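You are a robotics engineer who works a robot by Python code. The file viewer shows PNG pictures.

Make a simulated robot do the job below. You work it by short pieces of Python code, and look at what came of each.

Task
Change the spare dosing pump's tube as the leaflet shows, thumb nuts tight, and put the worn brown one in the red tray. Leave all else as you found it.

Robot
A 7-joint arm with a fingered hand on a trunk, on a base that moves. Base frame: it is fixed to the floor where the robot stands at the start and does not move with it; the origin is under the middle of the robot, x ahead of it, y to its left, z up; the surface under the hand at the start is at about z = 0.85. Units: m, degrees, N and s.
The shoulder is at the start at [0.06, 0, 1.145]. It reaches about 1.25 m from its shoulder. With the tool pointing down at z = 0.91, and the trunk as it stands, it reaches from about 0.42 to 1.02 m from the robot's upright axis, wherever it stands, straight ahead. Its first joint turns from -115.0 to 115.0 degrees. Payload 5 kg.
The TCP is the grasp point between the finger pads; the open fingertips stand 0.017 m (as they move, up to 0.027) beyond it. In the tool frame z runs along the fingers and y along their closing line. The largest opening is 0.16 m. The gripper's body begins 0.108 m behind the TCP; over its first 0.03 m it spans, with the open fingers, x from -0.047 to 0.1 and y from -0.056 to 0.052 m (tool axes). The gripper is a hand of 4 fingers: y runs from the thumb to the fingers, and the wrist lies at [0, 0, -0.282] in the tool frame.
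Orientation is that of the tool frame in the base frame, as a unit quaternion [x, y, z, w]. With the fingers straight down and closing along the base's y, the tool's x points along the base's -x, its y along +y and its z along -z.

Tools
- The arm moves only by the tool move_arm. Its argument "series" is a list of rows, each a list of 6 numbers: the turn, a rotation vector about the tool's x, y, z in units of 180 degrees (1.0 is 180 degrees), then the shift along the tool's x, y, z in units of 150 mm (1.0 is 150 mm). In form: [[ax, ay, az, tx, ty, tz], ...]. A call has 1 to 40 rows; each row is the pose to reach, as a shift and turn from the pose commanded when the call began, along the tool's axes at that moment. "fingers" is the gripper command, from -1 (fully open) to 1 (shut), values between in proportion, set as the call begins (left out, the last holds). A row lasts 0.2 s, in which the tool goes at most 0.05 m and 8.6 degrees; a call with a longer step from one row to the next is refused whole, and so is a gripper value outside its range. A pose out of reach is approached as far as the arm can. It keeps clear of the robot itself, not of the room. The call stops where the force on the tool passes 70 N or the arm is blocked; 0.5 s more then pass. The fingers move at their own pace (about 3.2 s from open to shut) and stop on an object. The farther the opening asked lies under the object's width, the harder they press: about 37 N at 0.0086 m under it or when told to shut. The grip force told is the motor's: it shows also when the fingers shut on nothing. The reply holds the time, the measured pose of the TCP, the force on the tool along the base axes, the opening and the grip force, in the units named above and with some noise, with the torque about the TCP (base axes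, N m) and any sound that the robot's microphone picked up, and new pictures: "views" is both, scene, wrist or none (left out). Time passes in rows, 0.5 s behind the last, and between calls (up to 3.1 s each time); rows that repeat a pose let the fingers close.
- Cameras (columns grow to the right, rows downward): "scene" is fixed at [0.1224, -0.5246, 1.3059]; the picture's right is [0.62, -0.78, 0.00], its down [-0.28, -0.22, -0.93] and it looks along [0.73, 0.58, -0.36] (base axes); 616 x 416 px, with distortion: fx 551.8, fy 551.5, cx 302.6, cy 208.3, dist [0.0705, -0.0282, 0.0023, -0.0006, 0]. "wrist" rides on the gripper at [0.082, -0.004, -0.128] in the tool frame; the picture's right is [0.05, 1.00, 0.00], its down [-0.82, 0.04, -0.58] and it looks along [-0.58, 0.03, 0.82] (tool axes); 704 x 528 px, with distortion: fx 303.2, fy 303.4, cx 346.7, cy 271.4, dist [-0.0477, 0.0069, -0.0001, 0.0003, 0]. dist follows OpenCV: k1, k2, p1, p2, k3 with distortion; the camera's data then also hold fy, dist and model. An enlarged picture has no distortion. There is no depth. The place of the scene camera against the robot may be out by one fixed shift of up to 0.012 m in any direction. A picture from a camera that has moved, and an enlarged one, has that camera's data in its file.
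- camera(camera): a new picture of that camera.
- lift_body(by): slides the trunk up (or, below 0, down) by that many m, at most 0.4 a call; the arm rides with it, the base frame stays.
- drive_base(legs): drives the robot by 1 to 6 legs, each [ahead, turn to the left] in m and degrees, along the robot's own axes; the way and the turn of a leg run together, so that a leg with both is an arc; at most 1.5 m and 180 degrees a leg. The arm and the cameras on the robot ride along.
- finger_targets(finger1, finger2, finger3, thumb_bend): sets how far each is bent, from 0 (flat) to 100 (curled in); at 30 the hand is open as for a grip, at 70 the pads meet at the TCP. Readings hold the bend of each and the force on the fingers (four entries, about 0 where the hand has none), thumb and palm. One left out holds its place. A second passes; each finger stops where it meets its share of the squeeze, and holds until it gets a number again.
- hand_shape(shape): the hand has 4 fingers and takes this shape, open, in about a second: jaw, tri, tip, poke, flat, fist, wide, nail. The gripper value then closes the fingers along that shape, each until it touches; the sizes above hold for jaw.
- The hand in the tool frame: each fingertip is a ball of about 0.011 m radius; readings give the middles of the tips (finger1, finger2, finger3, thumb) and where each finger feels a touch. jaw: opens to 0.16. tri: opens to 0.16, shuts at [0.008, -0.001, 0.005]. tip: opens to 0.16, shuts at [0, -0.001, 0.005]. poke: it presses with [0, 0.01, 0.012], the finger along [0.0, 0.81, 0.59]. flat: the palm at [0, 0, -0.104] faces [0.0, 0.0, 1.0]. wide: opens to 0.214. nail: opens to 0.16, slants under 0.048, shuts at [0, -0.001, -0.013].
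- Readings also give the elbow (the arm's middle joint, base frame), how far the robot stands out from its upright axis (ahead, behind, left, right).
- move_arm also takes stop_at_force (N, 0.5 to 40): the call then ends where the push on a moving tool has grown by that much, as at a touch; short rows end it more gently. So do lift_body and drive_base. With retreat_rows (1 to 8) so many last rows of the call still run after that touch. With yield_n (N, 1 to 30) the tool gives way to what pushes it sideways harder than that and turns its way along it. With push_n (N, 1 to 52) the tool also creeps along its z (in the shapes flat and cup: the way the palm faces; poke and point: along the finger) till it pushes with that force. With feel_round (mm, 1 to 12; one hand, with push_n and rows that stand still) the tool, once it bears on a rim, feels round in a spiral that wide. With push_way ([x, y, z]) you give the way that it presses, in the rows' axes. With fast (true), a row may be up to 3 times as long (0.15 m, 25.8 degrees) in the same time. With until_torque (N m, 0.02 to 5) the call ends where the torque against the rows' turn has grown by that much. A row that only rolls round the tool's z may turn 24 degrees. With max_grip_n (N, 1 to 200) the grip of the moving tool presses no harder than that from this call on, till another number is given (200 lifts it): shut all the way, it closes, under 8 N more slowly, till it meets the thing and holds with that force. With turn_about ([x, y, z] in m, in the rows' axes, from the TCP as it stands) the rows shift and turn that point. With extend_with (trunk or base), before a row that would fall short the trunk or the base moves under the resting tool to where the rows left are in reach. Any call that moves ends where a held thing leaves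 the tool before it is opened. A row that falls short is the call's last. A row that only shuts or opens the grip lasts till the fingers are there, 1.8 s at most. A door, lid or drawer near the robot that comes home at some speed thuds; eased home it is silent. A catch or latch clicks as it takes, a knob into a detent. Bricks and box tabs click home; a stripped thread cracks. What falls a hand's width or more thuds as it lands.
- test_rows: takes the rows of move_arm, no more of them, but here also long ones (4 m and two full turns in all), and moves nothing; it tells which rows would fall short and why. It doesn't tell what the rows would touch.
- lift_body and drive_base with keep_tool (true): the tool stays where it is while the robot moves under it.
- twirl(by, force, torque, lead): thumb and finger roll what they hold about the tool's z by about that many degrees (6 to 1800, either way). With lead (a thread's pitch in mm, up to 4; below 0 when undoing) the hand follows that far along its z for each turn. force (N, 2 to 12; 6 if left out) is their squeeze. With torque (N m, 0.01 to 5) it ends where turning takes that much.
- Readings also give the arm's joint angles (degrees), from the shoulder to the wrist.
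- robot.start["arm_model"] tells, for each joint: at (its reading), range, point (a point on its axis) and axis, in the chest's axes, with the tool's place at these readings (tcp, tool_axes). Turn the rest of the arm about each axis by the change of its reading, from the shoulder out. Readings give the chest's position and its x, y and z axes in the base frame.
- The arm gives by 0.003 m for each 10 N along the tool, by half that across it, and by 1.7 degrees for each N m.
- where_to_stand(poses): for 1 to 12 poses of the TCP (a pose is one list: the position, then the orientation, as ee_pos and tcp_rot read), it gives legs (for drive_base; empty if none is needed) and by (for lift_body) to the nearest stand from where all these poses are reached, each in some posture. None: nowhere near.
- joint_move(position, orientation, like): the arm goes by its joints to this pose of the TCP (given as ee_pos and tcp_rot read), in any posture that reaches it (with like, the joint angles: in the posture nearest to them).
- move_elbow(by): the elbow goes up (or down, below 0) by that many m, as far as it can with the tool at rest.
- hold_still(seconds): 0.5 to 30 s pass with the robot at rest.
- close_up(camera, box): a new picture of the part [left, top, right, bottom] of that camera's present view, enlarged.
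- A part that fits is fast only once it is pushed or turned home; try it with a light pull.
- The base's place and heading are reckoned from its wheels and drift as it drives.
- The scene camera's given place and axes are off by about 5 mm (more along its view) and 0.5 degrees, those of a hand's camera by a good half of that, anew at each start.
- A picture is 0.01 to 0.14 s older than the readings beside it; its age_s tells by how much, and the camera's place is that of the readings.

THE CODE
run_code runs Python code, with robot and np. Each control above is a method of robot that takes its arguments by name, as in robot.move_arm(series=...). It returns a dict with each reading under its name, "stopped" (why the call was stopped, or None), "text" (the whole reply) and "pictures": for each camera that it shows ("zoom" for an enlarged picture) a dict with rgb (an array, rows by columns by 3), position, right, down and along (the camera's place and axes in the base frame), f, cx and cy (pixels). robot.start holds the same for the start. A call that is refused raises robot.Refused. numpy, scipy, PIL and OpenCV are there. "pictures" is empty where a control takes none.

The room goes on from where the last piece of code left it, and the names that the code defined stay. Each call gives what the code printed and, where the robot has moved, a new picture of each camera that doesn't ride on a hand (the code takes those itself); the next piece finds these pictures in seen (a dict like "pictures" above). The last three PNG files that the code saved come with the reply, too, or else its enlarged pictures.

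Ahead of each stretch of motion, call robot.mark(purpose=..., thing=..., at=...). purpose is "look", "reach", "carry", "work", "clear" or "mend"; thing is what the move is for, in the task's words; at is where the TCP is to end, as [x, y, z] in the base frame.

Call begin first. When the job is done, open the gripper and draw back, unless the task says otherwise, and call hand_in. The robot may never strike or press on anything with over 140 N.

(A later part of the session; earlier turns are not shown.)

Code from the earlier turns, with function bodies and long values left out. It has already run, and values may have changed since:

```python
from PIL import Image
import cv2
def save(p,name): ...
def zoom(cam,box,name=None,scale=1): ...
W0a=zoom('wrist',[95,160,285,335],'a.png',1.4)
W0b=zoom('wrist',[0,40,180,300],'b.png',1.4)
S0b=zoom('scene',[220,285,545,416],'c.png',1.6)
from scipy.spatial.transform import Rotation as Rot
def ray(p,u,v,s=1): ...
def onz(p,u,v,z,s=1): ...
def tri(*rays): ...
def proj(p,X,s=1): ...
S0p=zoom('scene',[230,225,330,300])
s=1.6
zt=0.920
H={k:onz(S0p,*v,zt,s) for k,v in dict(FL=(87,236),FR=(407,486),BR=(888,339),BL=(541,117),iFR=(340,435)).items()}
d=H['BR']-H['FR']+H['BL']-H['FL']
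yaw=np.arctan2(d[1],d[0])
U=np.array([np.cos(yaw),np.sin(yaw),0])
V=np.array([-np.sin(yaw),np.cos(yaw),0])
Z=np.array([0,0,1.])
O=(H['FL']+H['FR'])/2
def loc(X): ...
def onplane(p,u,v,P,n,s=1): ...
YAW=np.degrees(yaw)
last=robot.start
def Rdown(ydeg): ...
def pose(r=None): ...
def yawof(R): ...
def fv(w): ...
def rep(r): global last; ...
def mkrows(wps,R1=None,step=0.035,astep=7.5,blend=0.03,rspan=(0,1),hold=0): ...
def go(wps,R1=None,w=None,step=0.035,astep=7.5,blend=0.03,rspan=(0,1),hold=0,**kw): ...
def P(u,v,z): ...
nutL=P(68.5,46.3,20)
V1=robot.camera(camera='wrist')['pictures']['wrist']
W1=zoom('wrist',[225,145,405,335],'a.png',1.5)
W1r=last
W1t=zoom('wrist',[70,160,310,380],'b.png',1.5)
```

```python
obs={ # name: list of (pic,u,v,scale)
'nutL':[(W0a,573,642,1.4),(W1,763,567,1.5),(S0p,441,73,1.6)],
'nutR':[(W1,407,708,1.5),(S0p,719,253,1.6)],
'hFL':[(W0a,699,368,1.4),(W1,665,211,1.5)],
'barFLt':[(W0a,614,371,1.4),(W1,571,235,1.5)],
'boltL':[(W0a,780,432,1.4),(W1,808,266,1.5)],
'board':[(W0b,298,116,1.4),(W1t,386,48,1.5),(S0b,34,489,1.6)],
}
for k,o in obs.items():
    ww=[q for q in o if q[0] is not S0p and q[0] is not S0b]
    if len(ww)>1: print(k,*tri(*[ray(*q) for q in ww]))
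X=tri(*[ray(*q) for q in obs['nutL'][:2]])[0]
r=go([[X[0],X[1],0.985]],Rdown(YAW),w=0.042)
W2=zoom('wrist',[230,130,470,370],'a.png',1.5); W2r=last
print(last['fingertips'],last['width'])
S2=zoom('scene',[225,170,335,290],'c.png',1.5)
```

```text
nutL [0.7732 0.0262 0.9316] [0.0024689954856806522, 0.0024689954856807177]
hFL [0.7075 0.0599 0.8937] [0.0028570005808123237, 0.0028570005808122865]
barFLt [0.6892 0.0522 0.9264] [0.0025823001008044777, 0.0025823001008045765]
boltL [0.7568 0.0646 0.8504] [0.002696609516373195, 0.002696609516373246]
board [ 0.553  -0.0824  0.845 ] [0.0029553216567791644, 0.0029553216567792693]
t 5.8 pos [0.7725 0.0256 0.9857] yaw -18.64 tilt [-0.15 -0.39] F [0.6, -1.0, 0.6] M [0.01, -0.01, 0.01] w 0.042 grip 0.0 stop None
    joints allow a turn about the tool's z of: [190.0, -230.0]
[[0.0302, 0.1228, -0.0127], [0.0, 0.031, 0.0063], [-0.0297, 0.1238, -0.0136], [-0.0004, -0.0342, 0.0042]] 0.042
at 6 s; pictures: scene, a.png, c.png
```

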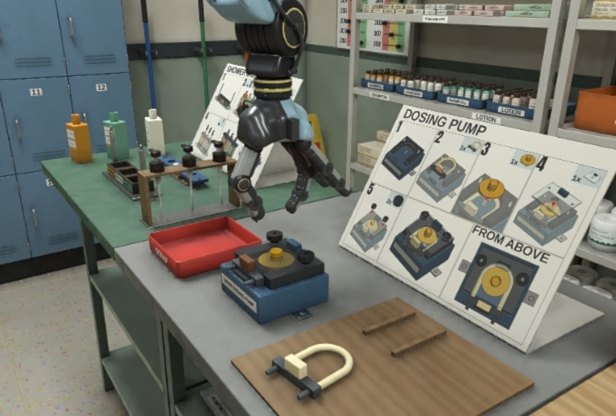

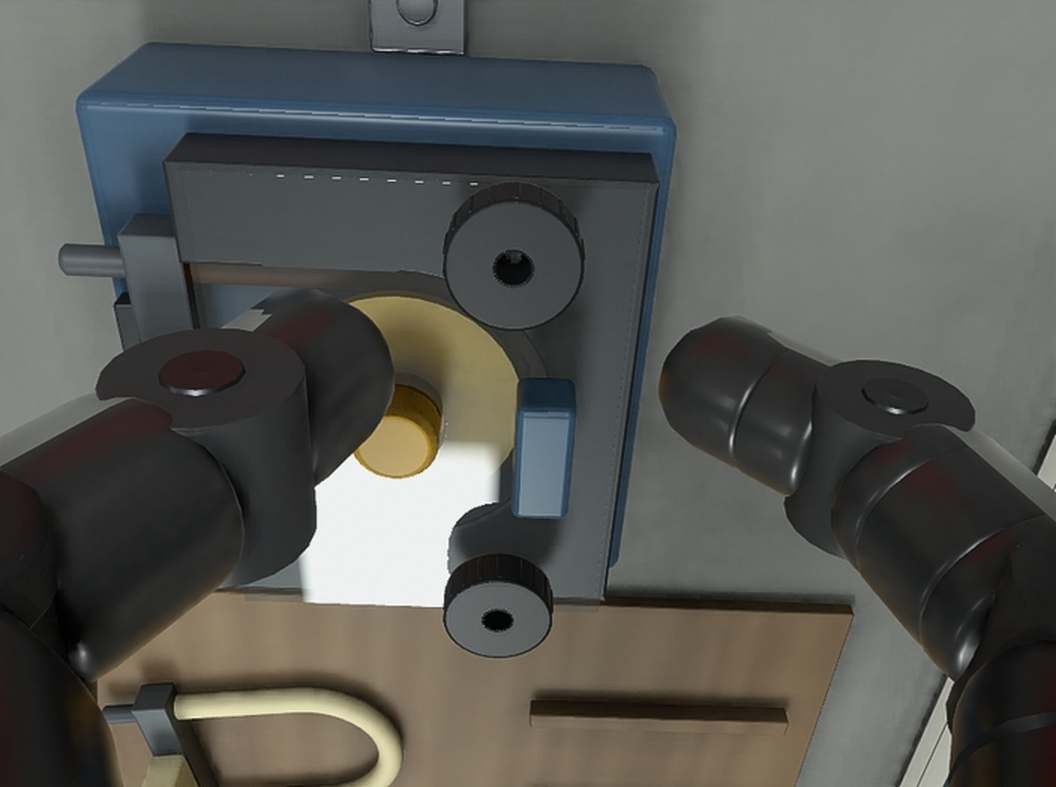

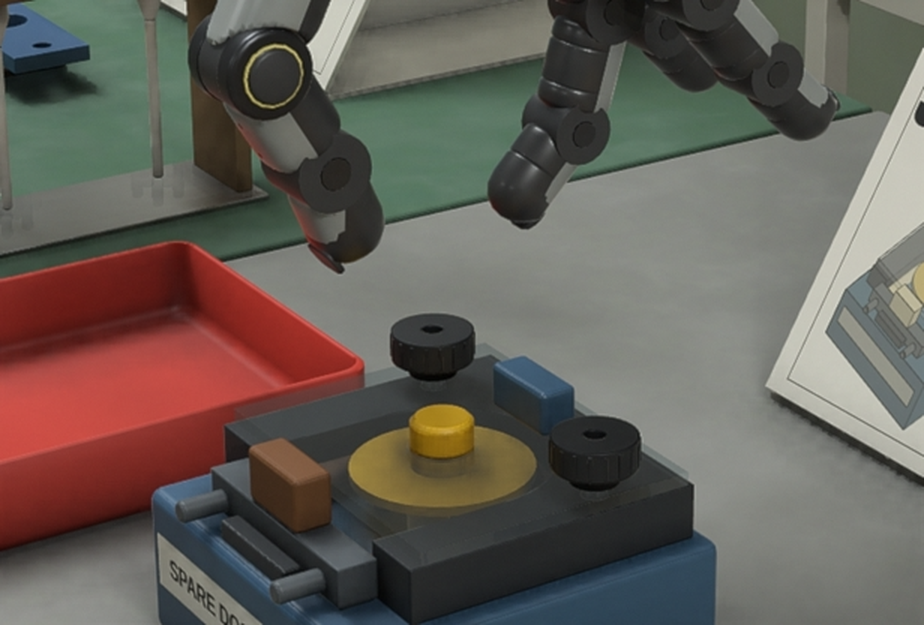

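```python
from scipy.optimize import least_squares
for p in (W0a,W0b): p['tool']=pose(robot.start)
for p in (W1,W1t): p['tool']=pose(W1r)
W2['tool']=pose(W2r)
obs={
'nutL':[(W0a,573,642,1.4),(W1,763,567,1.5),(S0p,441,73,1.6),(W2,513.5,267.5,1.5)],
'nutR':[(W1,407,708,1.5),(S0p,719,253,1.6),(W2,497,620,1.5)],
'knob':[(W1,525,545,1.5),(S0p,458,224,1.6),(W2,394,446,1.5)],
'hFLb':[(W1,665,211,1.5),(W2,187,133,1.5)],
'hFL':[(W0a,699,368,1.4),(S0p,87,236,1.6),(W2,165,161,1.5)],
'hFR':[(W0a,169,252,1.4),(S0p,407,486,1.6)],
'hBL':[(W1,846,586,1.5),(S0p,541,117,1.6),(W2,657,182,1.5)],
'barFLt':[(W1,571,235,1.5),(S0p,65,312,1.6),(W2,118,234,1.5)],
'barFRt':[(W0a,263,232,1.4),(S0p,280,487,1.6)],
'boltL':[(W0a,780,432,1.4),(W1,808,266,1.5),(W2,417,5,1.5)],
'board':[(W0b,298,116,1.4),(W1t,386,48,1.5),(S0b,34,489,1.6)],
'boardB':[(W1t,932,667,1.5),(S0b,541,297,1.6),(W2,851,612,1.5)],
}
obs['hFLb']=[(W2,187,133,1.5)]; del obs['hFLb']
obs['hFL'].append((W1,667,258,1.5)); obs['hFL'].pop()
fixed=[]  # (pic,u,v,s,X,sigma)
p2,R2=pose(W2r); f2=p2+R2.apply(W2r['fingertips'][1])
fixed+= [(W2,728,385,1.5,f2,6),(S2,519,194,1.5,f2,4)]
cal=np.zeros(12)
def corr(p,c=None):
    c=cal if c is None else c
    q=dict(p)
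    if 'tool' in p:
        Rt=p['tool'][1]; dp=Rt.apply(c[0:3]); dR=Rot.from_rotvec(Rt.apply(c[3:6]))
    else:
        dp=c[6:9]; dR=Rot.from_rotvec(c[9:12])
    q['position']=np.array(p['position'])+dp
    for k in ('right','down','along'): q[k]=dR.apply(np.array(p[k]))
    return q
def BA(verbose=True):
    global cal,PT
    names=list(obs)
    x0=np.r_[cal,np.concatenate([tri(*[ray(corr(o[0]),*o[1:4]) for o in obs[n]])[0] for n in names])]
    sig=np.r_[[.003]*3,[np.radians(.3)]*3,[.008]*3,[np.radians(.5)]*3]
    def res(x):
        c=x[:12]; out=[c/sig]; cache={}
        def cc(p):
            if id(p) not in cache: cache[id(p)]=corr(p,c)
            return cache[id(p)]
        for i,n in enumerate(names):
            X=x[12+3*i:15+3*i]
            for o in obs[n]: out.append((proj(cc(o[0]),X,o[3])-o[1:3])/2.0)
        for p,u,v,s,X,sg in fixed: out.append((proj(cc(p),X,s)-[u,v])/sg)
        return np.concatenate(out)
    so=least_squares(res,x0,loss='soft_l1',x_scale=0.001)
    cal=so.x[:12]; PT={n:so.x[12+3*i:15+3*i] for i,n in enumerate(names)}
    cov=np.linalg.inv(so.jac.T@so.jac); sd=np.sqrt(np.diag(cov))
    print('wrist',cal[:3]*1000,np.degrees(cal[3:6]),'scene',cal[6:9]*1000,np.degrees(cal[9:]))
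    if verbose:
        for i,n in enumerate(names): print(n,PT[n],'sd',(sd[12+3*i:15+3*i]*1000).round(1),[tuple((proj(corr(o[0]),PT[n],o[3])-o[1:3]).round(1).tolist()) for o in obs[n]])
        for p,u,v,s,X,sg in fixed: print('fixed',proj(corr(p),X,s)-[u,v])
BA()
```

```text
wrist [-3.5054 -4.2653  1.5568] [-0.123  -0.4873 -0.0396] scene [13.2069 -4.8613  0.8895] [ 0.0875  0.0354 -0.334 ]
nutL [0.7693 0.0264 0.9407] sd [0.6 0.5 1.2] [(3.5, -1.4), (0.5, 1.3), (-0.2, 0.1), (0.0, 1.6)]
nutR [ 0.74   -0.0618  0.9407] sd [0.6 0.6 1.2] [(0.8, -0.3), (0.2, 0.1), (-0.5, 0.7)]
knob [ 0.7313 -0.01    0.9342] sd [0.6 0.5 1.2] [(1.1, 2.5), (-0.6, 1.1), (-0.8, 0.2)]
hFL [0.7071 0.0584 0.921 ] sd [0.6 0.6 1.3] [(-16.7, 38.5), (-0.6, 1.4), (-0.6, -1.5)]
hFR [ 0.6706 -0.0508  0.9215] sd [0.7 0.7 1.3] [(-0.1, 0.2), (-0.1, 0.1)]
hBL [0.7995 0.0277 0.9208] sd [0.8 0.6 1.2] [(-0.3, -1.0), (-0.6, -0.2), (1.2, 0.5)]
barFLt [0.6891 0.046  0.9171] sd [0.7 0.6 1.4] [(-11.5, -14.7), (1.0, -2.3), (2.1, -1.2)]
barFRt [ 0.6635 -0.0294  0.9175] sd [0.9 0.6 1.4] [(0.8, -11.8), (1.3, -1.3)]
boltL [0.7552 0.0619 0.8604] sd [0.7 0.6 1.7] [(0.4, -0.5), (-0.9, 2.0), (-0.4, -1.1)]
board [ 0.5585 -0.0774  0.8585] sd [1.  1.  2.1] [(1.8, 1.9), (-5.4, 1.2), (-1.5, 1.2)]
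boardB [ 0.8391 -0.1703  0.8589] sd [1.2 1.4 1.7] [(-0.8, -0.1), (0.0, -0.4), (0.3, -0.5)]
fixed [ 2.6528 -1.4982]
fixed [2.2557 0.56  ]
at 6 s; pictures: none, as the robot has not moved
```

```python
obs['hFL']=obs['hFL'][1:]
obs['barFLt']=obs['barFLt'][1:]
del obs['barFRt'], obs['hFR']
obs['hFLb']=[(W0a,699,368,1.4),(W1,665,211,1.5),(W2,187,133,1.5)]
BA()
def frame():
    global O,U,V,YAW
    S=corr(S0p); zt=(PT['hFL'][2]+PT['hBL'][2])/2
    H={k:onz(S,*v,zt,1.6) for k,v in dict(FL=(87,236),FR=(407,486),BR=(888,339),BL=(541,117)).items()}
    d=PT['nutL']-PT['nutR']; a=np.arctan2(d[1],d[0])-np.pi/2
    YAW=np.degrees(a); U=np.array([np.cos(a),np.sin(a),0]); V=np.array([-np.sin(a),np.cos(a),0])
    O=(H['FL']+H['FR'])/2
    print(YAW,O); print({k:loc(v).round(1) for k,v in {**H,**PT}.items()})
frame()
S=corr(S0p)
nl=PT['nutL']; n=np.array(S['along'])*[1,1,0]; n/=np.linalg.norm(n)
print('nut knurl front top/bottom, collar bottom',[loc(onplane(S,*q,nl-n*r_,n,1.6)).round(1) for q,r_ in (((443,103),.0135),((443,148),.0135),((443,163),.008))])
print('cover top', loc(onplane(S,880,317,P(0,-57,0),V,1.6)))
```

```text
wrist [-5.1188 -4.3113  1.8792] [-0.0526 -0.3036 -0.0076] scene [11.1833 -4.789  -2.1507] [ 0.1575 -0.164  -0.3954]
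nutL [0.7688 0.026  0.9408] sd [0.6 0.5 1.3] [(1.1, -2.2), (0.2, 0.8), (-0.1, -0.4), (0.3, 0.6)]
nutR [ 0.7397 -0.062   0.9404] sd [0.6 0.6 1.3] [(0.1, -1.1), (0.4, -0.3), (0.1, 0.4)]
knob [ 0.731  -0.0104  0.9341] sd [0.6 0.5 1.3] [(0.3, 1.4), (-0.2, 0.5), (-0.6, -0.3)]
hFL [0.7067 0.0576 0.9213] sd [0.6 0.5 1.4] [(0.9, 0.1), (-0.8, -0.3)]
hBL [0.7989 0.0271 0.9211] sd [0.8 0.6 1.3] [(-0.7, -0.8), (-0.8, -0.2), (1.6, 0.4)]
barFLt [0.688  0.0452 0.9169] sd [0.6 0.5 1.4] [(0.1, 0.0), (-0.1, -0.0)]
boltL [0.7548 0.0616 0.8608] sd [0.7 0.6 1.8] [(-0.5, -0.7), (-0.5, 1.4), (-0.4, -1.6)]
board [ 0.5587 -0.0779  0.858 ] sd [0.8 1.  2.1] [(2.4, 0.9), (-4.3, 0.9), (-0.3, 0.6)]
boardB [ 0.8384 -0.1702  0.8585] sd [1.3 1.4 1.8] [(-0.9, 0.1), (-0.9, 0.4), (0.9, -0.1)]
hFLb [0.7064 0.0578 0.9041] sd [0.5 0.5 1.5] [(1.2, 0.1), (-1.6, 1.0), (-0.2, -0.6)]
fixed [ 6.3314 -6.0564]
fixed [ 2.2448 -0.0418]
-18.330236658498755 [0.6885 0.0033 0.9212]
{'FL': array([ 0.2, 57.5,  0. ]), 'FR': array([ -0.2, -57.5,   0. ]), 'BR': array([ 96.8, -57.6,   0. ]), 'BL': array([97.3, 57. ,  0. ]), 'nutL': array([69.2, 46.7, 19.7]), 'nutR': array([ 69.2, -46. ,  19.3]), 'knob': array([44.7,  0.3, 13. ]), 'hFL': array([ 0.2, 57.2,  0.1]), 'hBL': array([97.3, 57.3, -0.1]), 'barFLt': array([-13.6,  39.6,  -4.3]), 'boltL': array([ 44.7,  76.1, -60.3]), 'board': array([ -97.7, -117.9,  -63.2]), 'boardB': array([ 196.9, -117.6,  -62.6]), 'hFLb': array([ -0.1,  57.4, -17.1])}
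nut knurl front top/bottom, collar bottom [array([62.6, 34.9, 19.4]), array([62.4, 35. , 10.4]), array([65.2, 39.8,  4.9])]
cover top [ 95.4318 -57.       4.3962]
at 6 s; pictures: none, as the robot has not moved
```

```python
def overlay(p,name,lines=(),balls=(),s=1.5,gain=1.0,c=True):
    q=corr(p) if c else p
    im=np.clip(255*(p['rgb']/255.)**(1/gain),0,255).astype(np.uint8)
    im=cv2.resize(im,None,fx=s,fy=s,interpolation=cv2.INTER_CUBIC)
    L=list(lines)
    for X,r_ in balls:
        d=X-q['position']; D=np.linalg.norm(d); d/=D; a=np.cross(d,[0.3,0.2,1]); a/=np.linalg.norm(a); b=np.cross(d,a)
        rr=r_*D/np.sqrt(D*D-r_*r_)
        L.append([X+rr*(np.cos(t)*a+np.sin(t)*b) for t in np.linspace(0,2*np.pi,40)])
    for l in L:
        pts=np.array([proj(q,X,s) for X in l])
        cv2.polylines(im,[np.round(pts*16).astype(np.int32)],False,(0,255,0),1,cv2.LINE_AA,4)
    Image.fromarray(im).save(name)
def circ(X,r_): return [X+r_*np.array([np.cos(t),np.sin(t),0]) for t in np.linspace(0,2*np.pi,40)]
def tips(r=None):
    r=r or last; p,R=pose(r); return [p+R.apply(t) for t in r['fingertips']]
T=tips(W2r)
L=[circ(PT['nutL'],.01375),circ(PT['nutR'],.01375),circ(PT['knob'],.01)]
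overlay(W2,'a.png',L,[(T[1],.011),(T[3],.011)],gain=1.4)
overlay(S2,'b.png',L,[(t,.011) for t in T],gain=1.4)
```

```text
at 6 s; pictures: a.png, b.png
```

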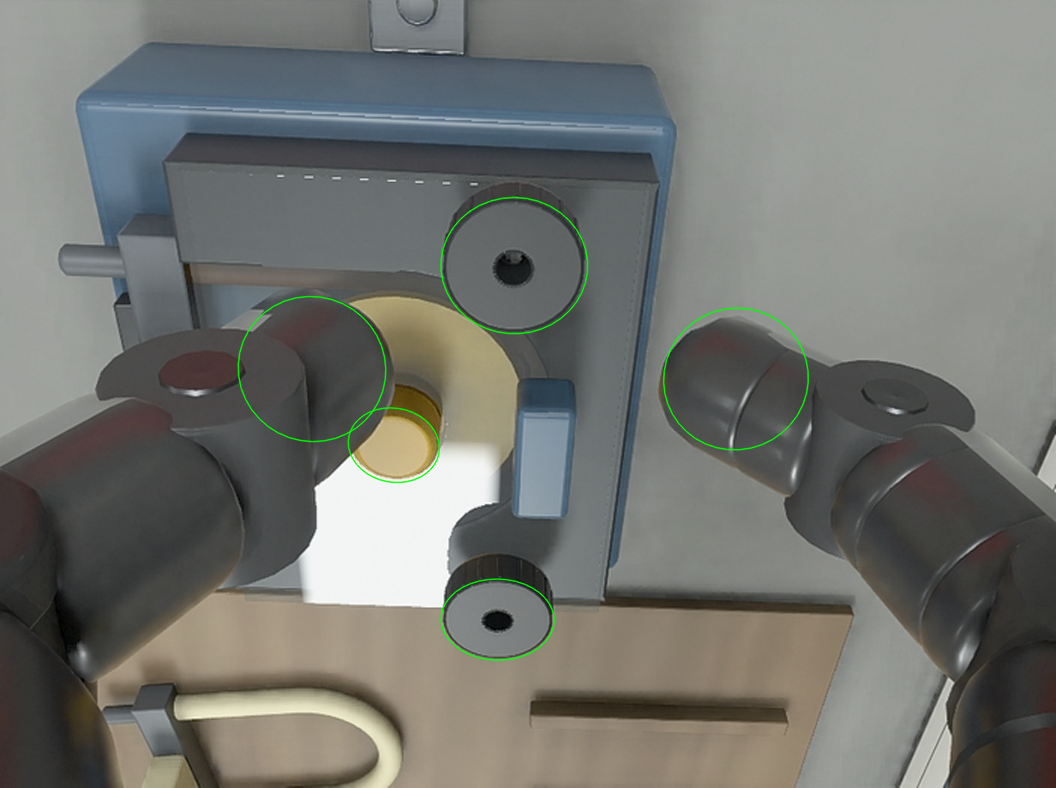

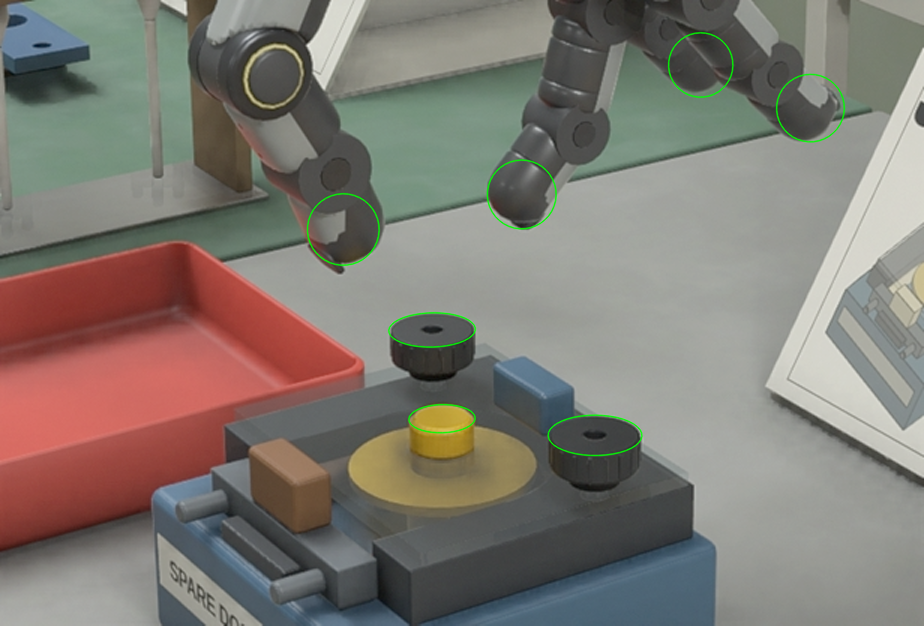

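```python
RN=Rdown(YAW)
def tcp_for(X,R,z): 
    q=np.array(X,float)+R.apply([0,0.001,0]); q[2]=z; return q
tg=tcp_for(PT['nutL'],RN,0.9415)
robot.mark(purpose='reach',thing='left thumb nut',at=list(tg))
r=go([tg+[0,0,0.02],tg],RN,w=0.037,step=0.008,blend=0.01,rspan=(0,0.5),stop_at_force=3)
print(last['fingertips'],last['finger forces'])
W3=zoom('wrist',[270,190,430,340],'a.png',1.5); W3['tool']=pose()
S3=zoom('scene',[240,205,315,270],'b.png',1.5)
```

```text
t 8.3 pos [0.7702 0.0272 0.9412] yaw -18.07 tilt [-0.04  0.25] F [1.0, 0.5, -0.9] M [-0.01, 0.02, 0.0] w 0.0385 grip 0.2 stop None
    joints allow a turn about the tool's z of: [190.0, -240.0]
[[0.0298, 0.116, -0.0067], [0.0002, 0.0287, 0.0061], [-0.0299, 0.1164, -0.0071], [0.0004, -0.0307, 0.0034]] [0.0, 0.1, 0.1, 0.0, 0.0, 0.1]
at 8 s; pictures: scene, a.png, b.png
```

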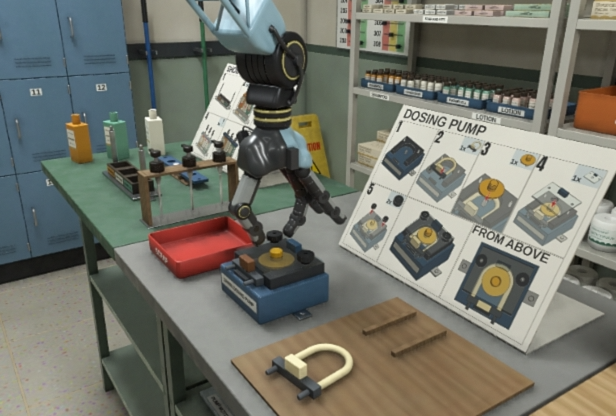

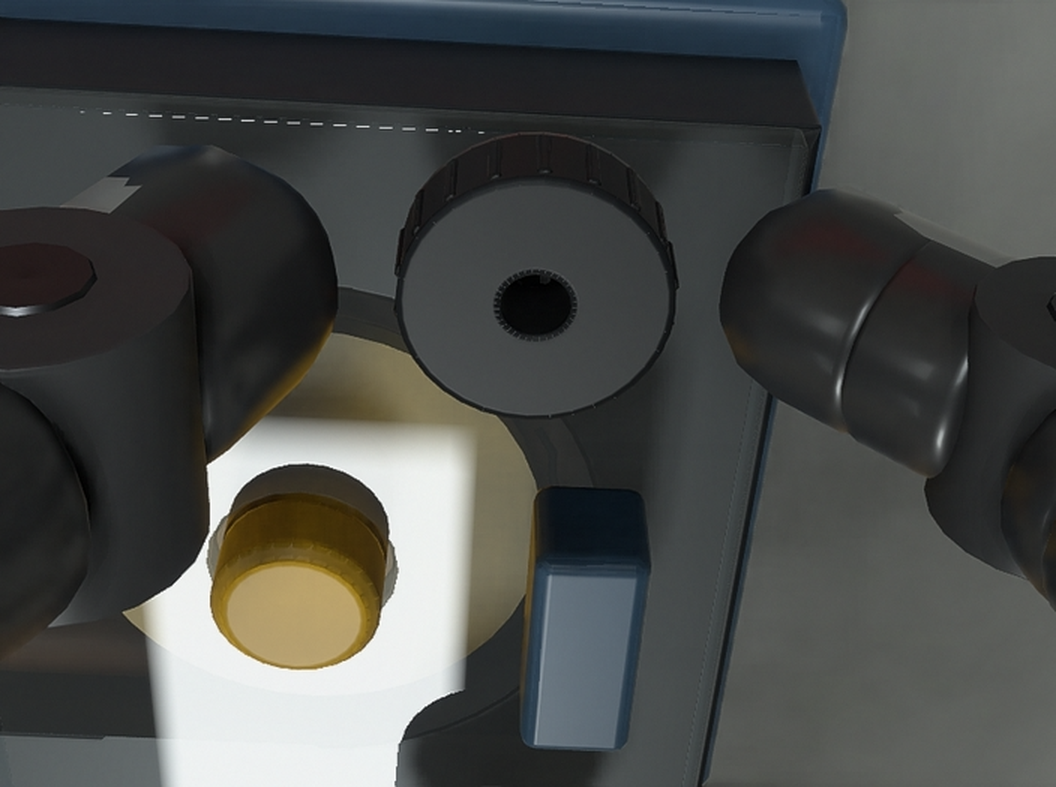

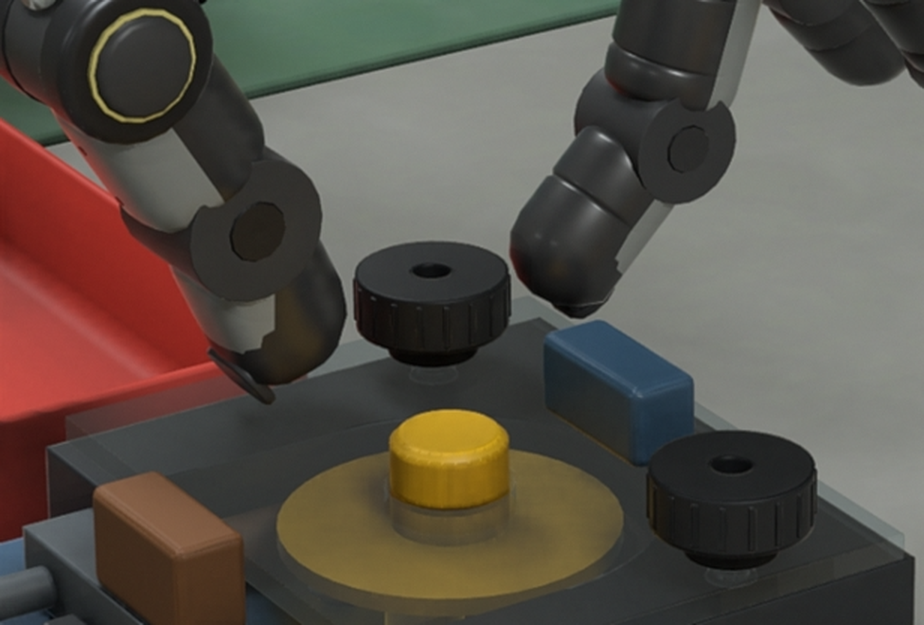

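```python
obs['nutL']+= [(W3,535.5,305,1.5),(S3,431,270,1.5)]
obs['knob']+= [(W3,296,610,1.5),(S3,448,431,1.5)]
obs['hBL']+= [(W3,820,127,1.5),(S3,539,318,1.5)]
obs['nutR']+= [(S3,731,464,1.5)]
BA(); frame()
def intool(X,r=None):
    p,R=pose(r); return R.inv().apply(X-p)*1000
print(intool(PT['nutL']))
T=tips()
L=[circ(PT['nutL'],.0135),circ(PT['knob'],.0095)]
overlay(W3,'a.png',L,[(T[1],.011),(T[3],.012)],gain=1.4)
overlay(S3,'b.png',L,[(T[1],.011),(T[3],.012)],gain=1.4)
```

```text
wrist [-5.3843 -2.8352  1.9657] [ 0.2385 -0.2848  0.0754] scene [13.3897 -5.0891 -2.8304] [ 0.1831 -0.1433 -0.2892]
nutL [0.7686 0.0258 0.941 ] sd [0.6 0.6 1.3] [(1.2, -3.8), (-1.4, 0.9), (0.0, -0.9), (-3.3, 1.0), (2.1, -0.5), (-0.6, -0.1)]
nutR [ 0.7398 -0.062   0.9405] sd [0.6 0.6 1.3] [(0.4, -1.4), (0.7, -0.9), (-1.0, 0.2), (0.4, 0.3)]
knob [ 0.731  -0.0102  0.9343] sd [0.5 0.5 1.3] [(0.5, 1.0), (-0.8, -0.8), (-2.5, -1.3), (1.1, 0.9), (-0.1, 2.1)]
hFL [0.7068 0.0574 0.9213] sd [0.6 0.6 1.4] [(1.8, 0.1), (-1.6, -0.5)]
hBL [0.7986 0.027  0.9212] sd [0.7 0.6 1.3] [(-1.3, -0.7), (-0.3, -0.2), (-1.3, 0.4), (2.1, -0.0), (-0.9, 0.2)]
barFLt [0.6881 0.045  0.9169] sd [0.6 0.5 1.4] [(0.6, 0.1), (-0.6, -0.3)]
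boltL [0.7548 0.0613 0.861 ] sd [0.7 0.6 1.8] [(0.1, -1.1), (-0.2, 2.3), (-0.5, -0.9)]
board [ 0.5585 -0.0783  0.8586] sd [0.8 1.1 2.1] [(2.8, 0.8), (-4.2, 1.6), (-0.9, 0.7)]
boardB [ 0.8379 -0.1699  0.8587] sd [1.3 1.3 1.8] [(-0.1, -0.6), (-1.1, 0.7), (1.0, 0.8)]
hFLb [0.7066 0.0576 0.9041] sd [0.5 0.5 1.6] [(1.5, -0.1), (-1.8, 1.7), (-0.3, -0.8)]
fixed [ 2.5688 -6.8118]
fixed [ 2.7226 -0.3438]
-18.157917970884466 [0.6885 0.0033 0.9212]
{'FL': array([ 0.3, 57.4,  0. ]), 'FR': array([ -0.3, -57.4,   0. ]), 'BR': array([ 96.5, -57.7,   0. ]), 'BL': array([97.2, 56.7,  0. ]), 'nutL': array([69. , 46.4, 19.8]), 'nutR': array([ 69. , -46. ,  19.3]), 'knob': array([44.6,  0.4, 13.1]), 'hFL': array([ 0.5, 57.1,  0. ]), 'hBL': array([97.2, 56.9, -0. ]), 'barFLt': array([-13.4,  39.5,  -4.3]), 'boltL': array([ 44.9,  75.8, -60.3]), 'board': array([ -98.2, -118.1,  -62.6]), 'boardB': array([ 195.9, -118. ,  -62.5]), 'hFLb': array([  0.3,  57.3, -17.1])}
[-1.7993 -1.1095  0.1749]
at 8 s; pictures: a.png, b.png
```

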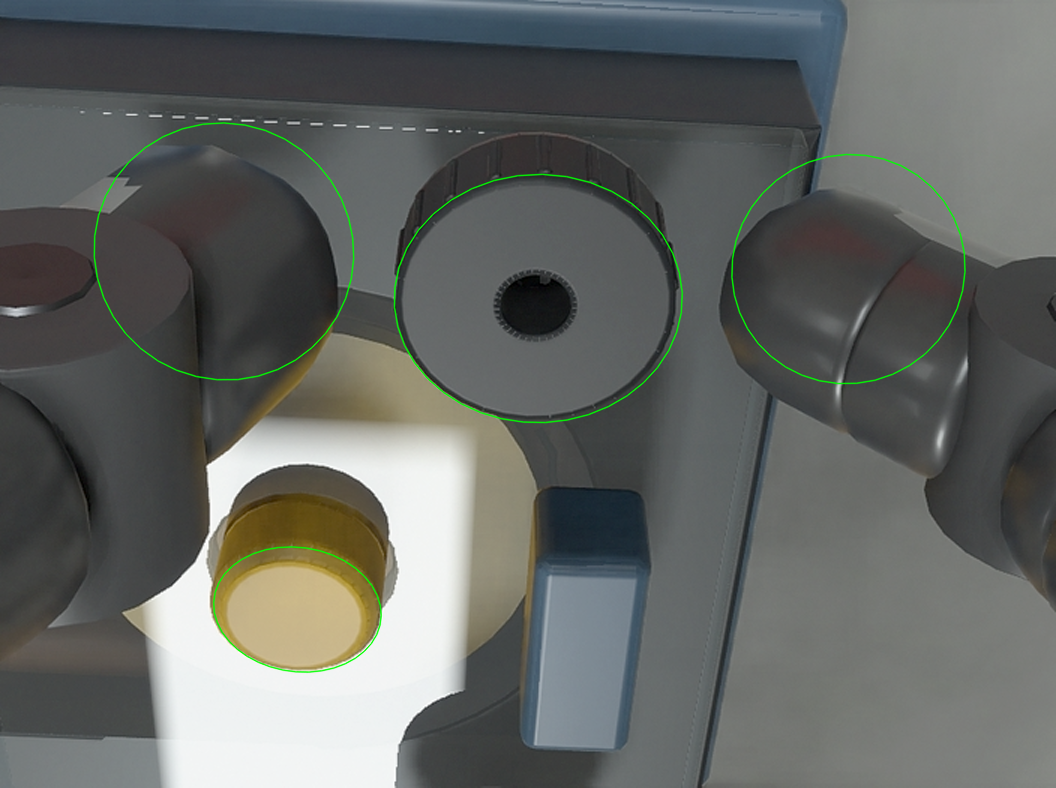

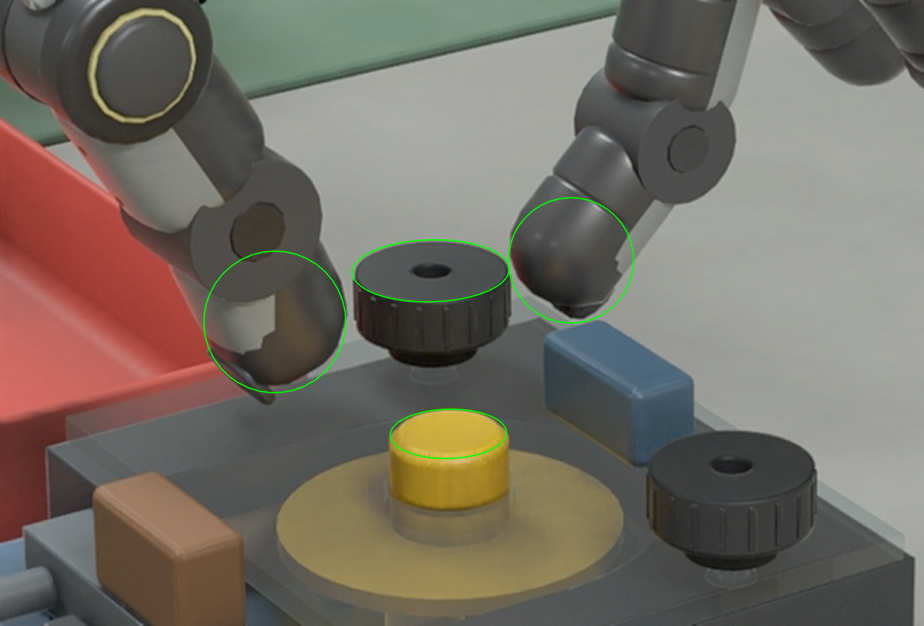

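```python
tg=tcp_for(PT['nutL'],RN,0.9415)
robot.mark(purpose='work',thing='left thumb nut',at=list(tg))
go([tg],RN)
r=rep(robot.twirl(by=-360,force=8,lead=-1.0))
print(r['text'])
W4=zoom('wrist',[270,190,430,340],'a.png',1.5); W4['tool']=pose()
S4=zoom('scene',[240,205,315,270],'b.png',1.5)
```

```text
t 8.9 pos [0.77   0.0233 0.9414] yaw -18.55 tilt [ 0.23 -0.12] F [-1.0, -0.4, -0.9] M [-0.03, 0.02, 0.01] w 0.0385 grip 0.1 stop None
    joints allow a turn about the tool's z of: [190.0, -240.0]
t 28.1 pos [0.7696 0.0199 0.9505] yaw -158.08 tilt [-0.03 -0.25] F [0.4, 0.3, 0.3] M [-0.01, -0.05, -0.01] w 0.0205 grip 3.8 stop it has come off its thread and is still held
    touch: [-, [-0.0006, 0.0091, 0.012], -, [-0.0031, -0.0164, 0.0103]] | fingers rolled: -195.0 | strokes: 4 | stopped: it has come off its thread and is still held
time_s: 28.1
ee_pos: [0.7696, 0.0199, 0.9505]
tcp_rot: [0.829, -0.56, 0.001, 0.002]
contact_force: [0.4, 0.3, 0.3]
moment: [-0.01, -0.05, -0.01]
width: 0.0205
grip_force: 3.8
shape: tip
bend: [17.0, 67.0, 17.0, 64.0]
finger forces: [0.0, 1.2, 0.0, 0.0, 1.8, 0.0]
fingertips: [[0.0298, 0.107, -0.0022], [-0.0006, 0.0158, 0.0062], [-0.0303, 0.1072, -0.0022], [-0.0002, -0.0234, 0.003]]
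touch: [-, [-0.0006, 0.0091, 0.012], -, [-0.0031, -0.0164, 0.0103]]
joint angles: [31.7, 49.3, 50.6, 94.5, -44.1, 58.2, -167.9]
elbow: [0.4146, -0.1807, 1.4517]
trunk travel left (down, up): [-0.5, 0.49]
robot x, y, heading: [0.002, -0.0027, 0.1]
stands out: [0.849, 0.31, 0.35, 0.35]
chest position: [-0.0003, -0.0002, 1.1447]
chest axes: [[1.0, 0.0, -0.0001], [0.0, 1.0, 0.0], [0.0001, 0.0, 1.0]]
fingers rolled: -195.0
strokes: 4
stopped: it has come off its thread and is still held
at 28 s; pictures: scene, a.png, b.png
```

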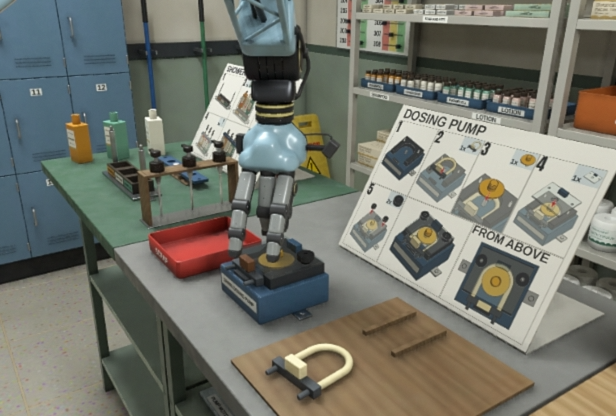

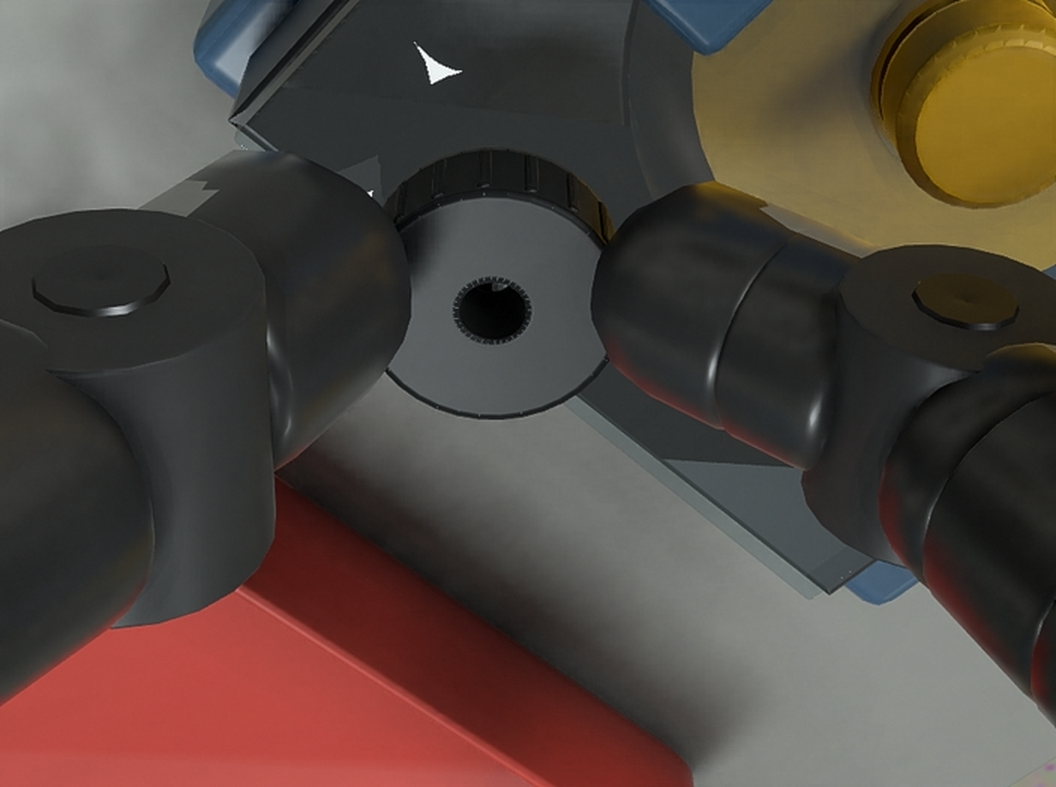

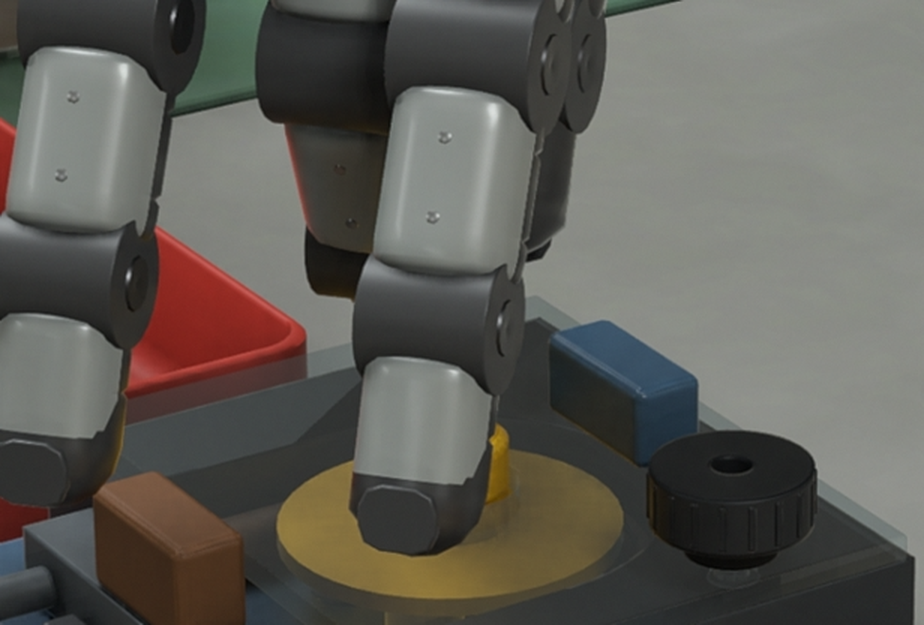

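```python
CMD=list(pose())
def blendcmd(k=0.4):
    p,R=pose(); CMD[0]=CMD[0]+k*(p-CMD[0]); CMD[1]=CMD[1]*Rot.from_rotvec(k*(CMD[1].inv()*R).as_rotvec())
def send(poses,w=None,k=0.4,quiet=False,**kw):
    p0,R0=CMD
    rows=[]; prev=np.zeros(3)
    for p,R in poses:
        rv=(R0.inv()*R).as_rotvec(); a=np.linalg.norm(rv)
        if a>1e-6:
            c=[rv, rv*(1-2*np.pi/a)]
            rv=min(c,key=lambda x:np.linalg.norm(x-prev))
        prev=rv
        rows.append(list(map(float,np.r_[rv/np.pi,R0.inv().apply(np.array(p)-p0)/0.15])))
    if w is not None: kw['fingers']=fv(w)
    kw.setdefault('views','none')
    r=robot.move_arm(series=rows,**kw)
    global last
    last=r
    if not quiet: rep(r)
    if r['stopped'] or any(x in kw for x in ('push_n','yield_n')): CMD[:]=pose()
    else:
        CMD[:]=[np.array(poses[-1][0],float),poses[-1][1]]; blendcmd(k)
    return r
def ease(n,k=0.25):
    t=np.arange(n+1)/n
    return np.where(t<k,t*t/(2*k),np.where(t>1-k,1-k-(1-t)**2/(2*k),t-k/2))/(1-k)
def path(wps,R1=None,step=0.035,astep=7.5,blend=0.03,rspan=(0,1),start=None):
    p0,R0=start or CMD
    pts=[p0]+[np.array(w,float) for w in wps]
    Q=[pts[0]]
    for i in range(1,len(pts)-1):
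        a,b,c=pts[i-1],pts[i],pts[i+1]
        la,lc=np.linalg.norm(b-a),np.linalg.norm(c-b)
        ra,rc=min(blend,la*0.5),min(blend,lc*0.5)
        A=b+(a-b)/max(la,1e-9)*ra; C=b+(c-b)/max(lc,1e-9)*rc
        for t in np.linspace(0,1,12): Q.append((1-t)**2*A+2*t*(1-t)*b+t*t*C)
    Q.append(pts[-1]); Q=np.array(Q)
    L=np.r_[0,np.cumsum(np.linalg.norm(np.diff(Q,axis=0),axis=1))]
    rv=np.zeros(3) if R1 is None else (R0.inv()*R1).as_rotvec()
    ang=np.degrees(np.linalg.norm(rv))
    for n in range(1,41):
        sf=ease(n)
        q=np.array([np.interp(sf*L[-1],L,Q[:,j]) for j in range(3)]).T
        a=np.clip((sf-rspan[0])/(rspan[1]-rspan[0]),0,1)
        if np.max(np.linalg.norm(np.diff(q,axis=0),axis=1))<=step and np.max(np.diff(a))*ang<=astep: break
    return [(q[i],R0*Rot.from_rotvec(rv*a[i])) for i in range(1,n+1)]
def roll(X,y0,y1,z0,z1,astep=23):
    for n in range(1,41):
        sf=ease(n,0.15)
        if np.max(np.diff(sf))*abs(y1-y0)<=astep: break
    out=[]
    for a in sf[1:]:
        R=Rdown(y0+(y1-y0)*a); out.append((tcp_for(X,R,z0+(z1-z0)*a),R))
    return out
NL=PT['nutL'].copy(); NR=PT['nutR'].copy()
y0=yawof(pose()[1])+360
tg=tcp_for(NL,Rdown(YAW-38),0.963)
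robot.mark(purpose='mend',thing='left thumb nut',at=list(tg))
R0=Rdown(y0)
ps=[(CMD[0]+[0,0,0.002],CMD[1])]+path([tcp_for(NL,R0,0.963)],R0,step=0.008,start=(CMD[0]+[0,0,0.002],CMD[1]))+roll(NL,y0,YAW-38,0.963,0.963)
try:
    r=send(ps,w=0.035)
    print(last['joint angles'])
except robot.Refused as e: print('refused',e)
W5=zoom('wrist',[270,170,430,320],'a.png',1.5); W5['tool']=pose()
S5=zoom('scene',[240,205,315,270],'b.png',1.5)
```

```text
t 32.1 pos [0.7683 0.0245 0.9615] yaw -56.28 tilt [-0.14  0.08] F [0.1, -0.1, -0.2] M [-0.01, 0.04, -0.03] w 0.0346 grip 0.0 stop None
    joints allow a turn about the tool's z of: [160.0, -270.0]
[-8.7, 37.6, -9.4, 94.2, 7.6, 49.0, 52.5]
at 32 s; pictures: scene, a.png, b.png
```

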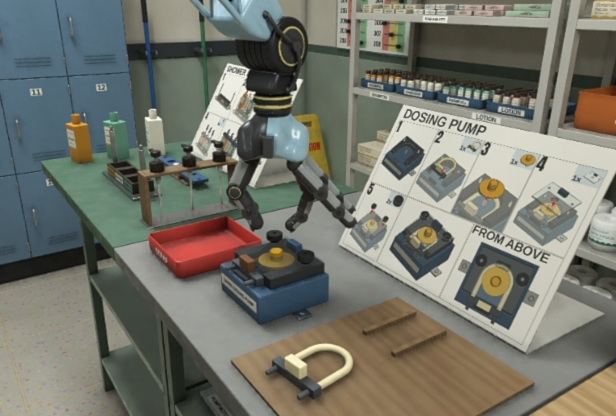

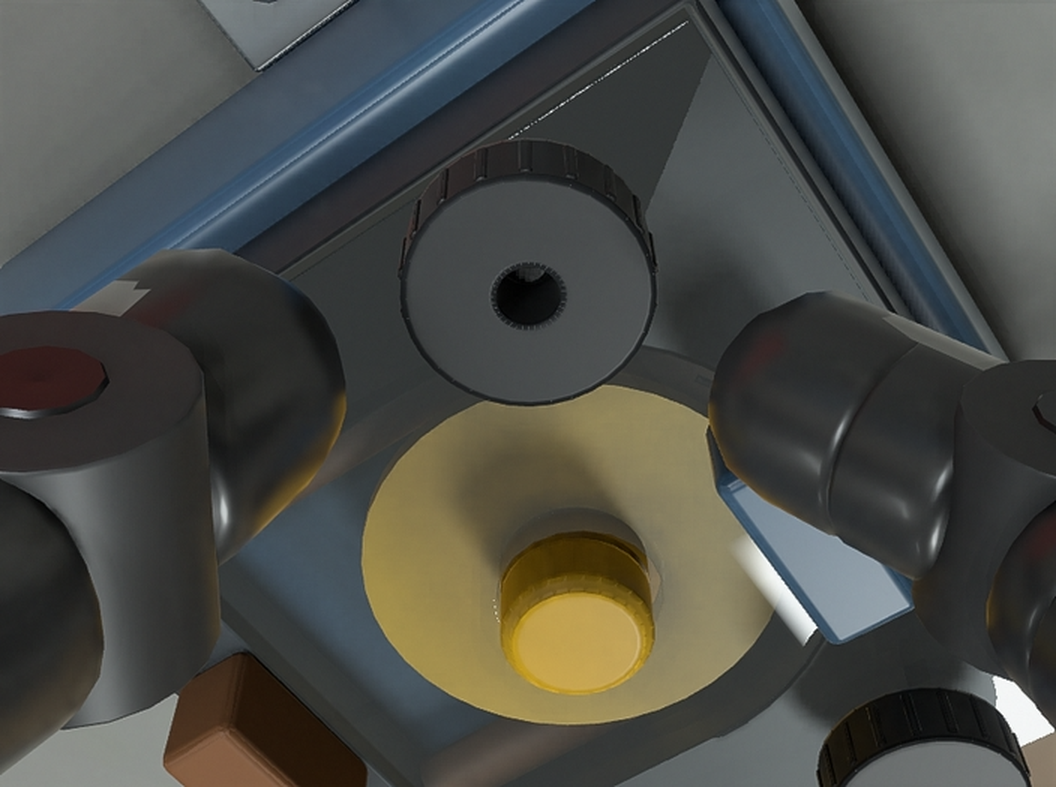

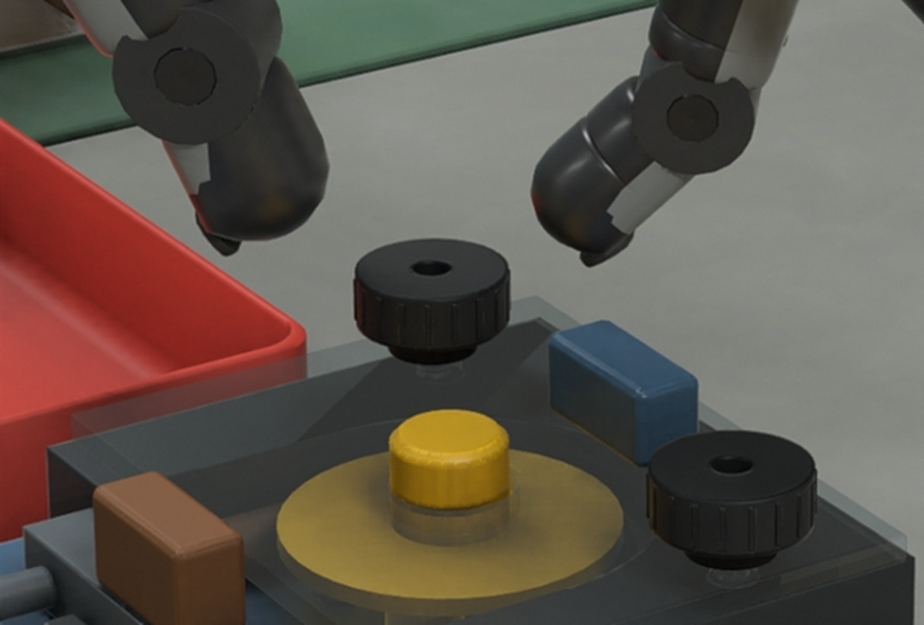

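```python
def shiftpx(pa,pb,box):
    x0,y0,x1,y1=box
    a=cv2.cvtColor(pa['rgb'],cv2.COLOR_RGB2GRAY).astype(np.float32); b=cv2.cvtColor(pb['rgb'],cv2.COLOR_RGB2GRAY).astype(np.float32)
    a=cv2.resize(a,None,fx=3,fy=3,interpolation=cv2.INTER_CUBIC); b=cv2.resize(b,None,fx=3,fy=3,interpolation=cv2.INTER_CUBIC)
    t=a[y0*2:y1*2,x0*2:x1*2]; m=160
    sub=b[max(y0*2-m,0):y1*2+m,x0*2-40:x1*2+40]
    R_=cv2.matchTemplate(sub,t,cv2.TM_CCOEFF_NORMED); _,mx,_,l=cv2.minMaxLoc(R_)
    return (l[0]-40)/2,(l[1]+max(y0*2-m,0)-y0*2)/2,round(mx,2)
print(shiftpx(S3,S5,(400,255,462,285)), proj(corr(S3),NL+[0,0,.001],1.5)-proj(corr(S3),NL,1.5))
zg=0.9437
robot.mark(purpose='work',thing='left thumb nut',at=list(tcp_for(NL,RN,zg)))
Ra=Rdown(YAW-38)
send(path([tcp_for(NL,Ra,zg)],Ra,step=0.008),stop_at_force=4)
print(last['finger forces'])
r=send([tuple(CMD)]*2,w=0.0,max_grip_n=10)
print(last['finger forces'],last['fingertips'],last.get('touch'))
```

```text
(0.0, -2.5, 0.99) [-0.1115 -5.3488]
t 33.3 pos [0.7705 0.0237 0.9428] yaw -56.17 tilt [-0.36  0.01] F [0.2, -0.2, -0.7] M [-0.02, -0.01, -0.01] w 0.0346 grip 0.1 stop None
    joints allow a turn about the tool's z of: [160.0, -270.0]
[0.0, 0.0, 0.0, 0.0, 0.1, 0.0]
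t 35.0 pos [0.7704 0.0242 0.9428] yaw -56.17 tilt [-0.36  0.01] F [-1.1, 0.4, -1.1] M [-0.01, 0.0, -0.03] w 0.021 grip 9.5 stop None
    mean force: [-0.26, 0.15, 0.1] | touch: [-, [-0.0008, 0.012, 0.0059], -, [0.0002, -0.014, 0.006]] | joints allow a turn about the tool's z of: [160.0, -270.0]
[0.0, 8.9, 0.0, 0.1, 9.5, 0.0] [[0.0298, 0.1093, -0.0016], [-0.0002, 0.0195, 0.0058], [-0.0296, 0.1056, -0.0004], [0.0, -0.0245, 0.0039]] [None, [-0.0008, 0.012, 0.0059], None, [0.0002, -0.014, 0.006]]
at 35 s; pictures: scene
```

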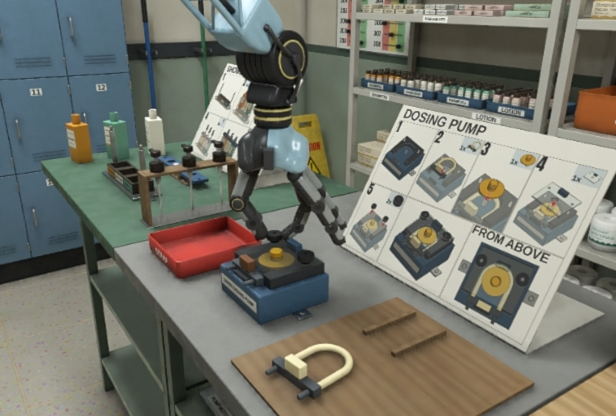

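```python
ps=roll(NL,YAW-38,YAW+62,zg,zg+0.0012)
r=send(ps+[ps[-1]]*2)
print(last['finger forces'],last['fingertips'],last.get('touch'))
W6=zoom('wrist',[270,190,430,340],'a.png',1.5); W6['tool']=pose()
S6=zoom('scene',[240,205,315,270],'b.png',1.5)
print(shiftpx(S3,S6,(400,255,462,285)))
```

```text
t 37.0 pos [0.7715 0.0262 0.945 ] yaw 44.46 tilt [ 0.48 -0.33] F [6.4, -3.5, -2.0] M [-0.02, -0.02, -0.04] w 0.0203 grip 10.3 stop None
    mean force: [5.92, -2.57, -1.6] | touch: [-, [0.0002, 0.0139, 0.0074], -, [-0.0001, -0.0134, 0.0062]] | joints allow a turn about the tool's z of: [260.0, -170.0]
[0.0, 9.9, 0.0, 0.0, 7.5, 0.0] [[0.0296, 0.0956, 0.0037], [0.0003, 0.021, 0.0078], [-0.0299, 0.0951, 0.004], [-0.0003, -0.0229, 0.0034]] [None, [0.0002, 0.0139, 0.0074], None, [-0.0001, -0.0134, 0.0062]]
(8.5, -5.5, 0.47)
at 37 s; pictures: scene, a.png, b.png
```

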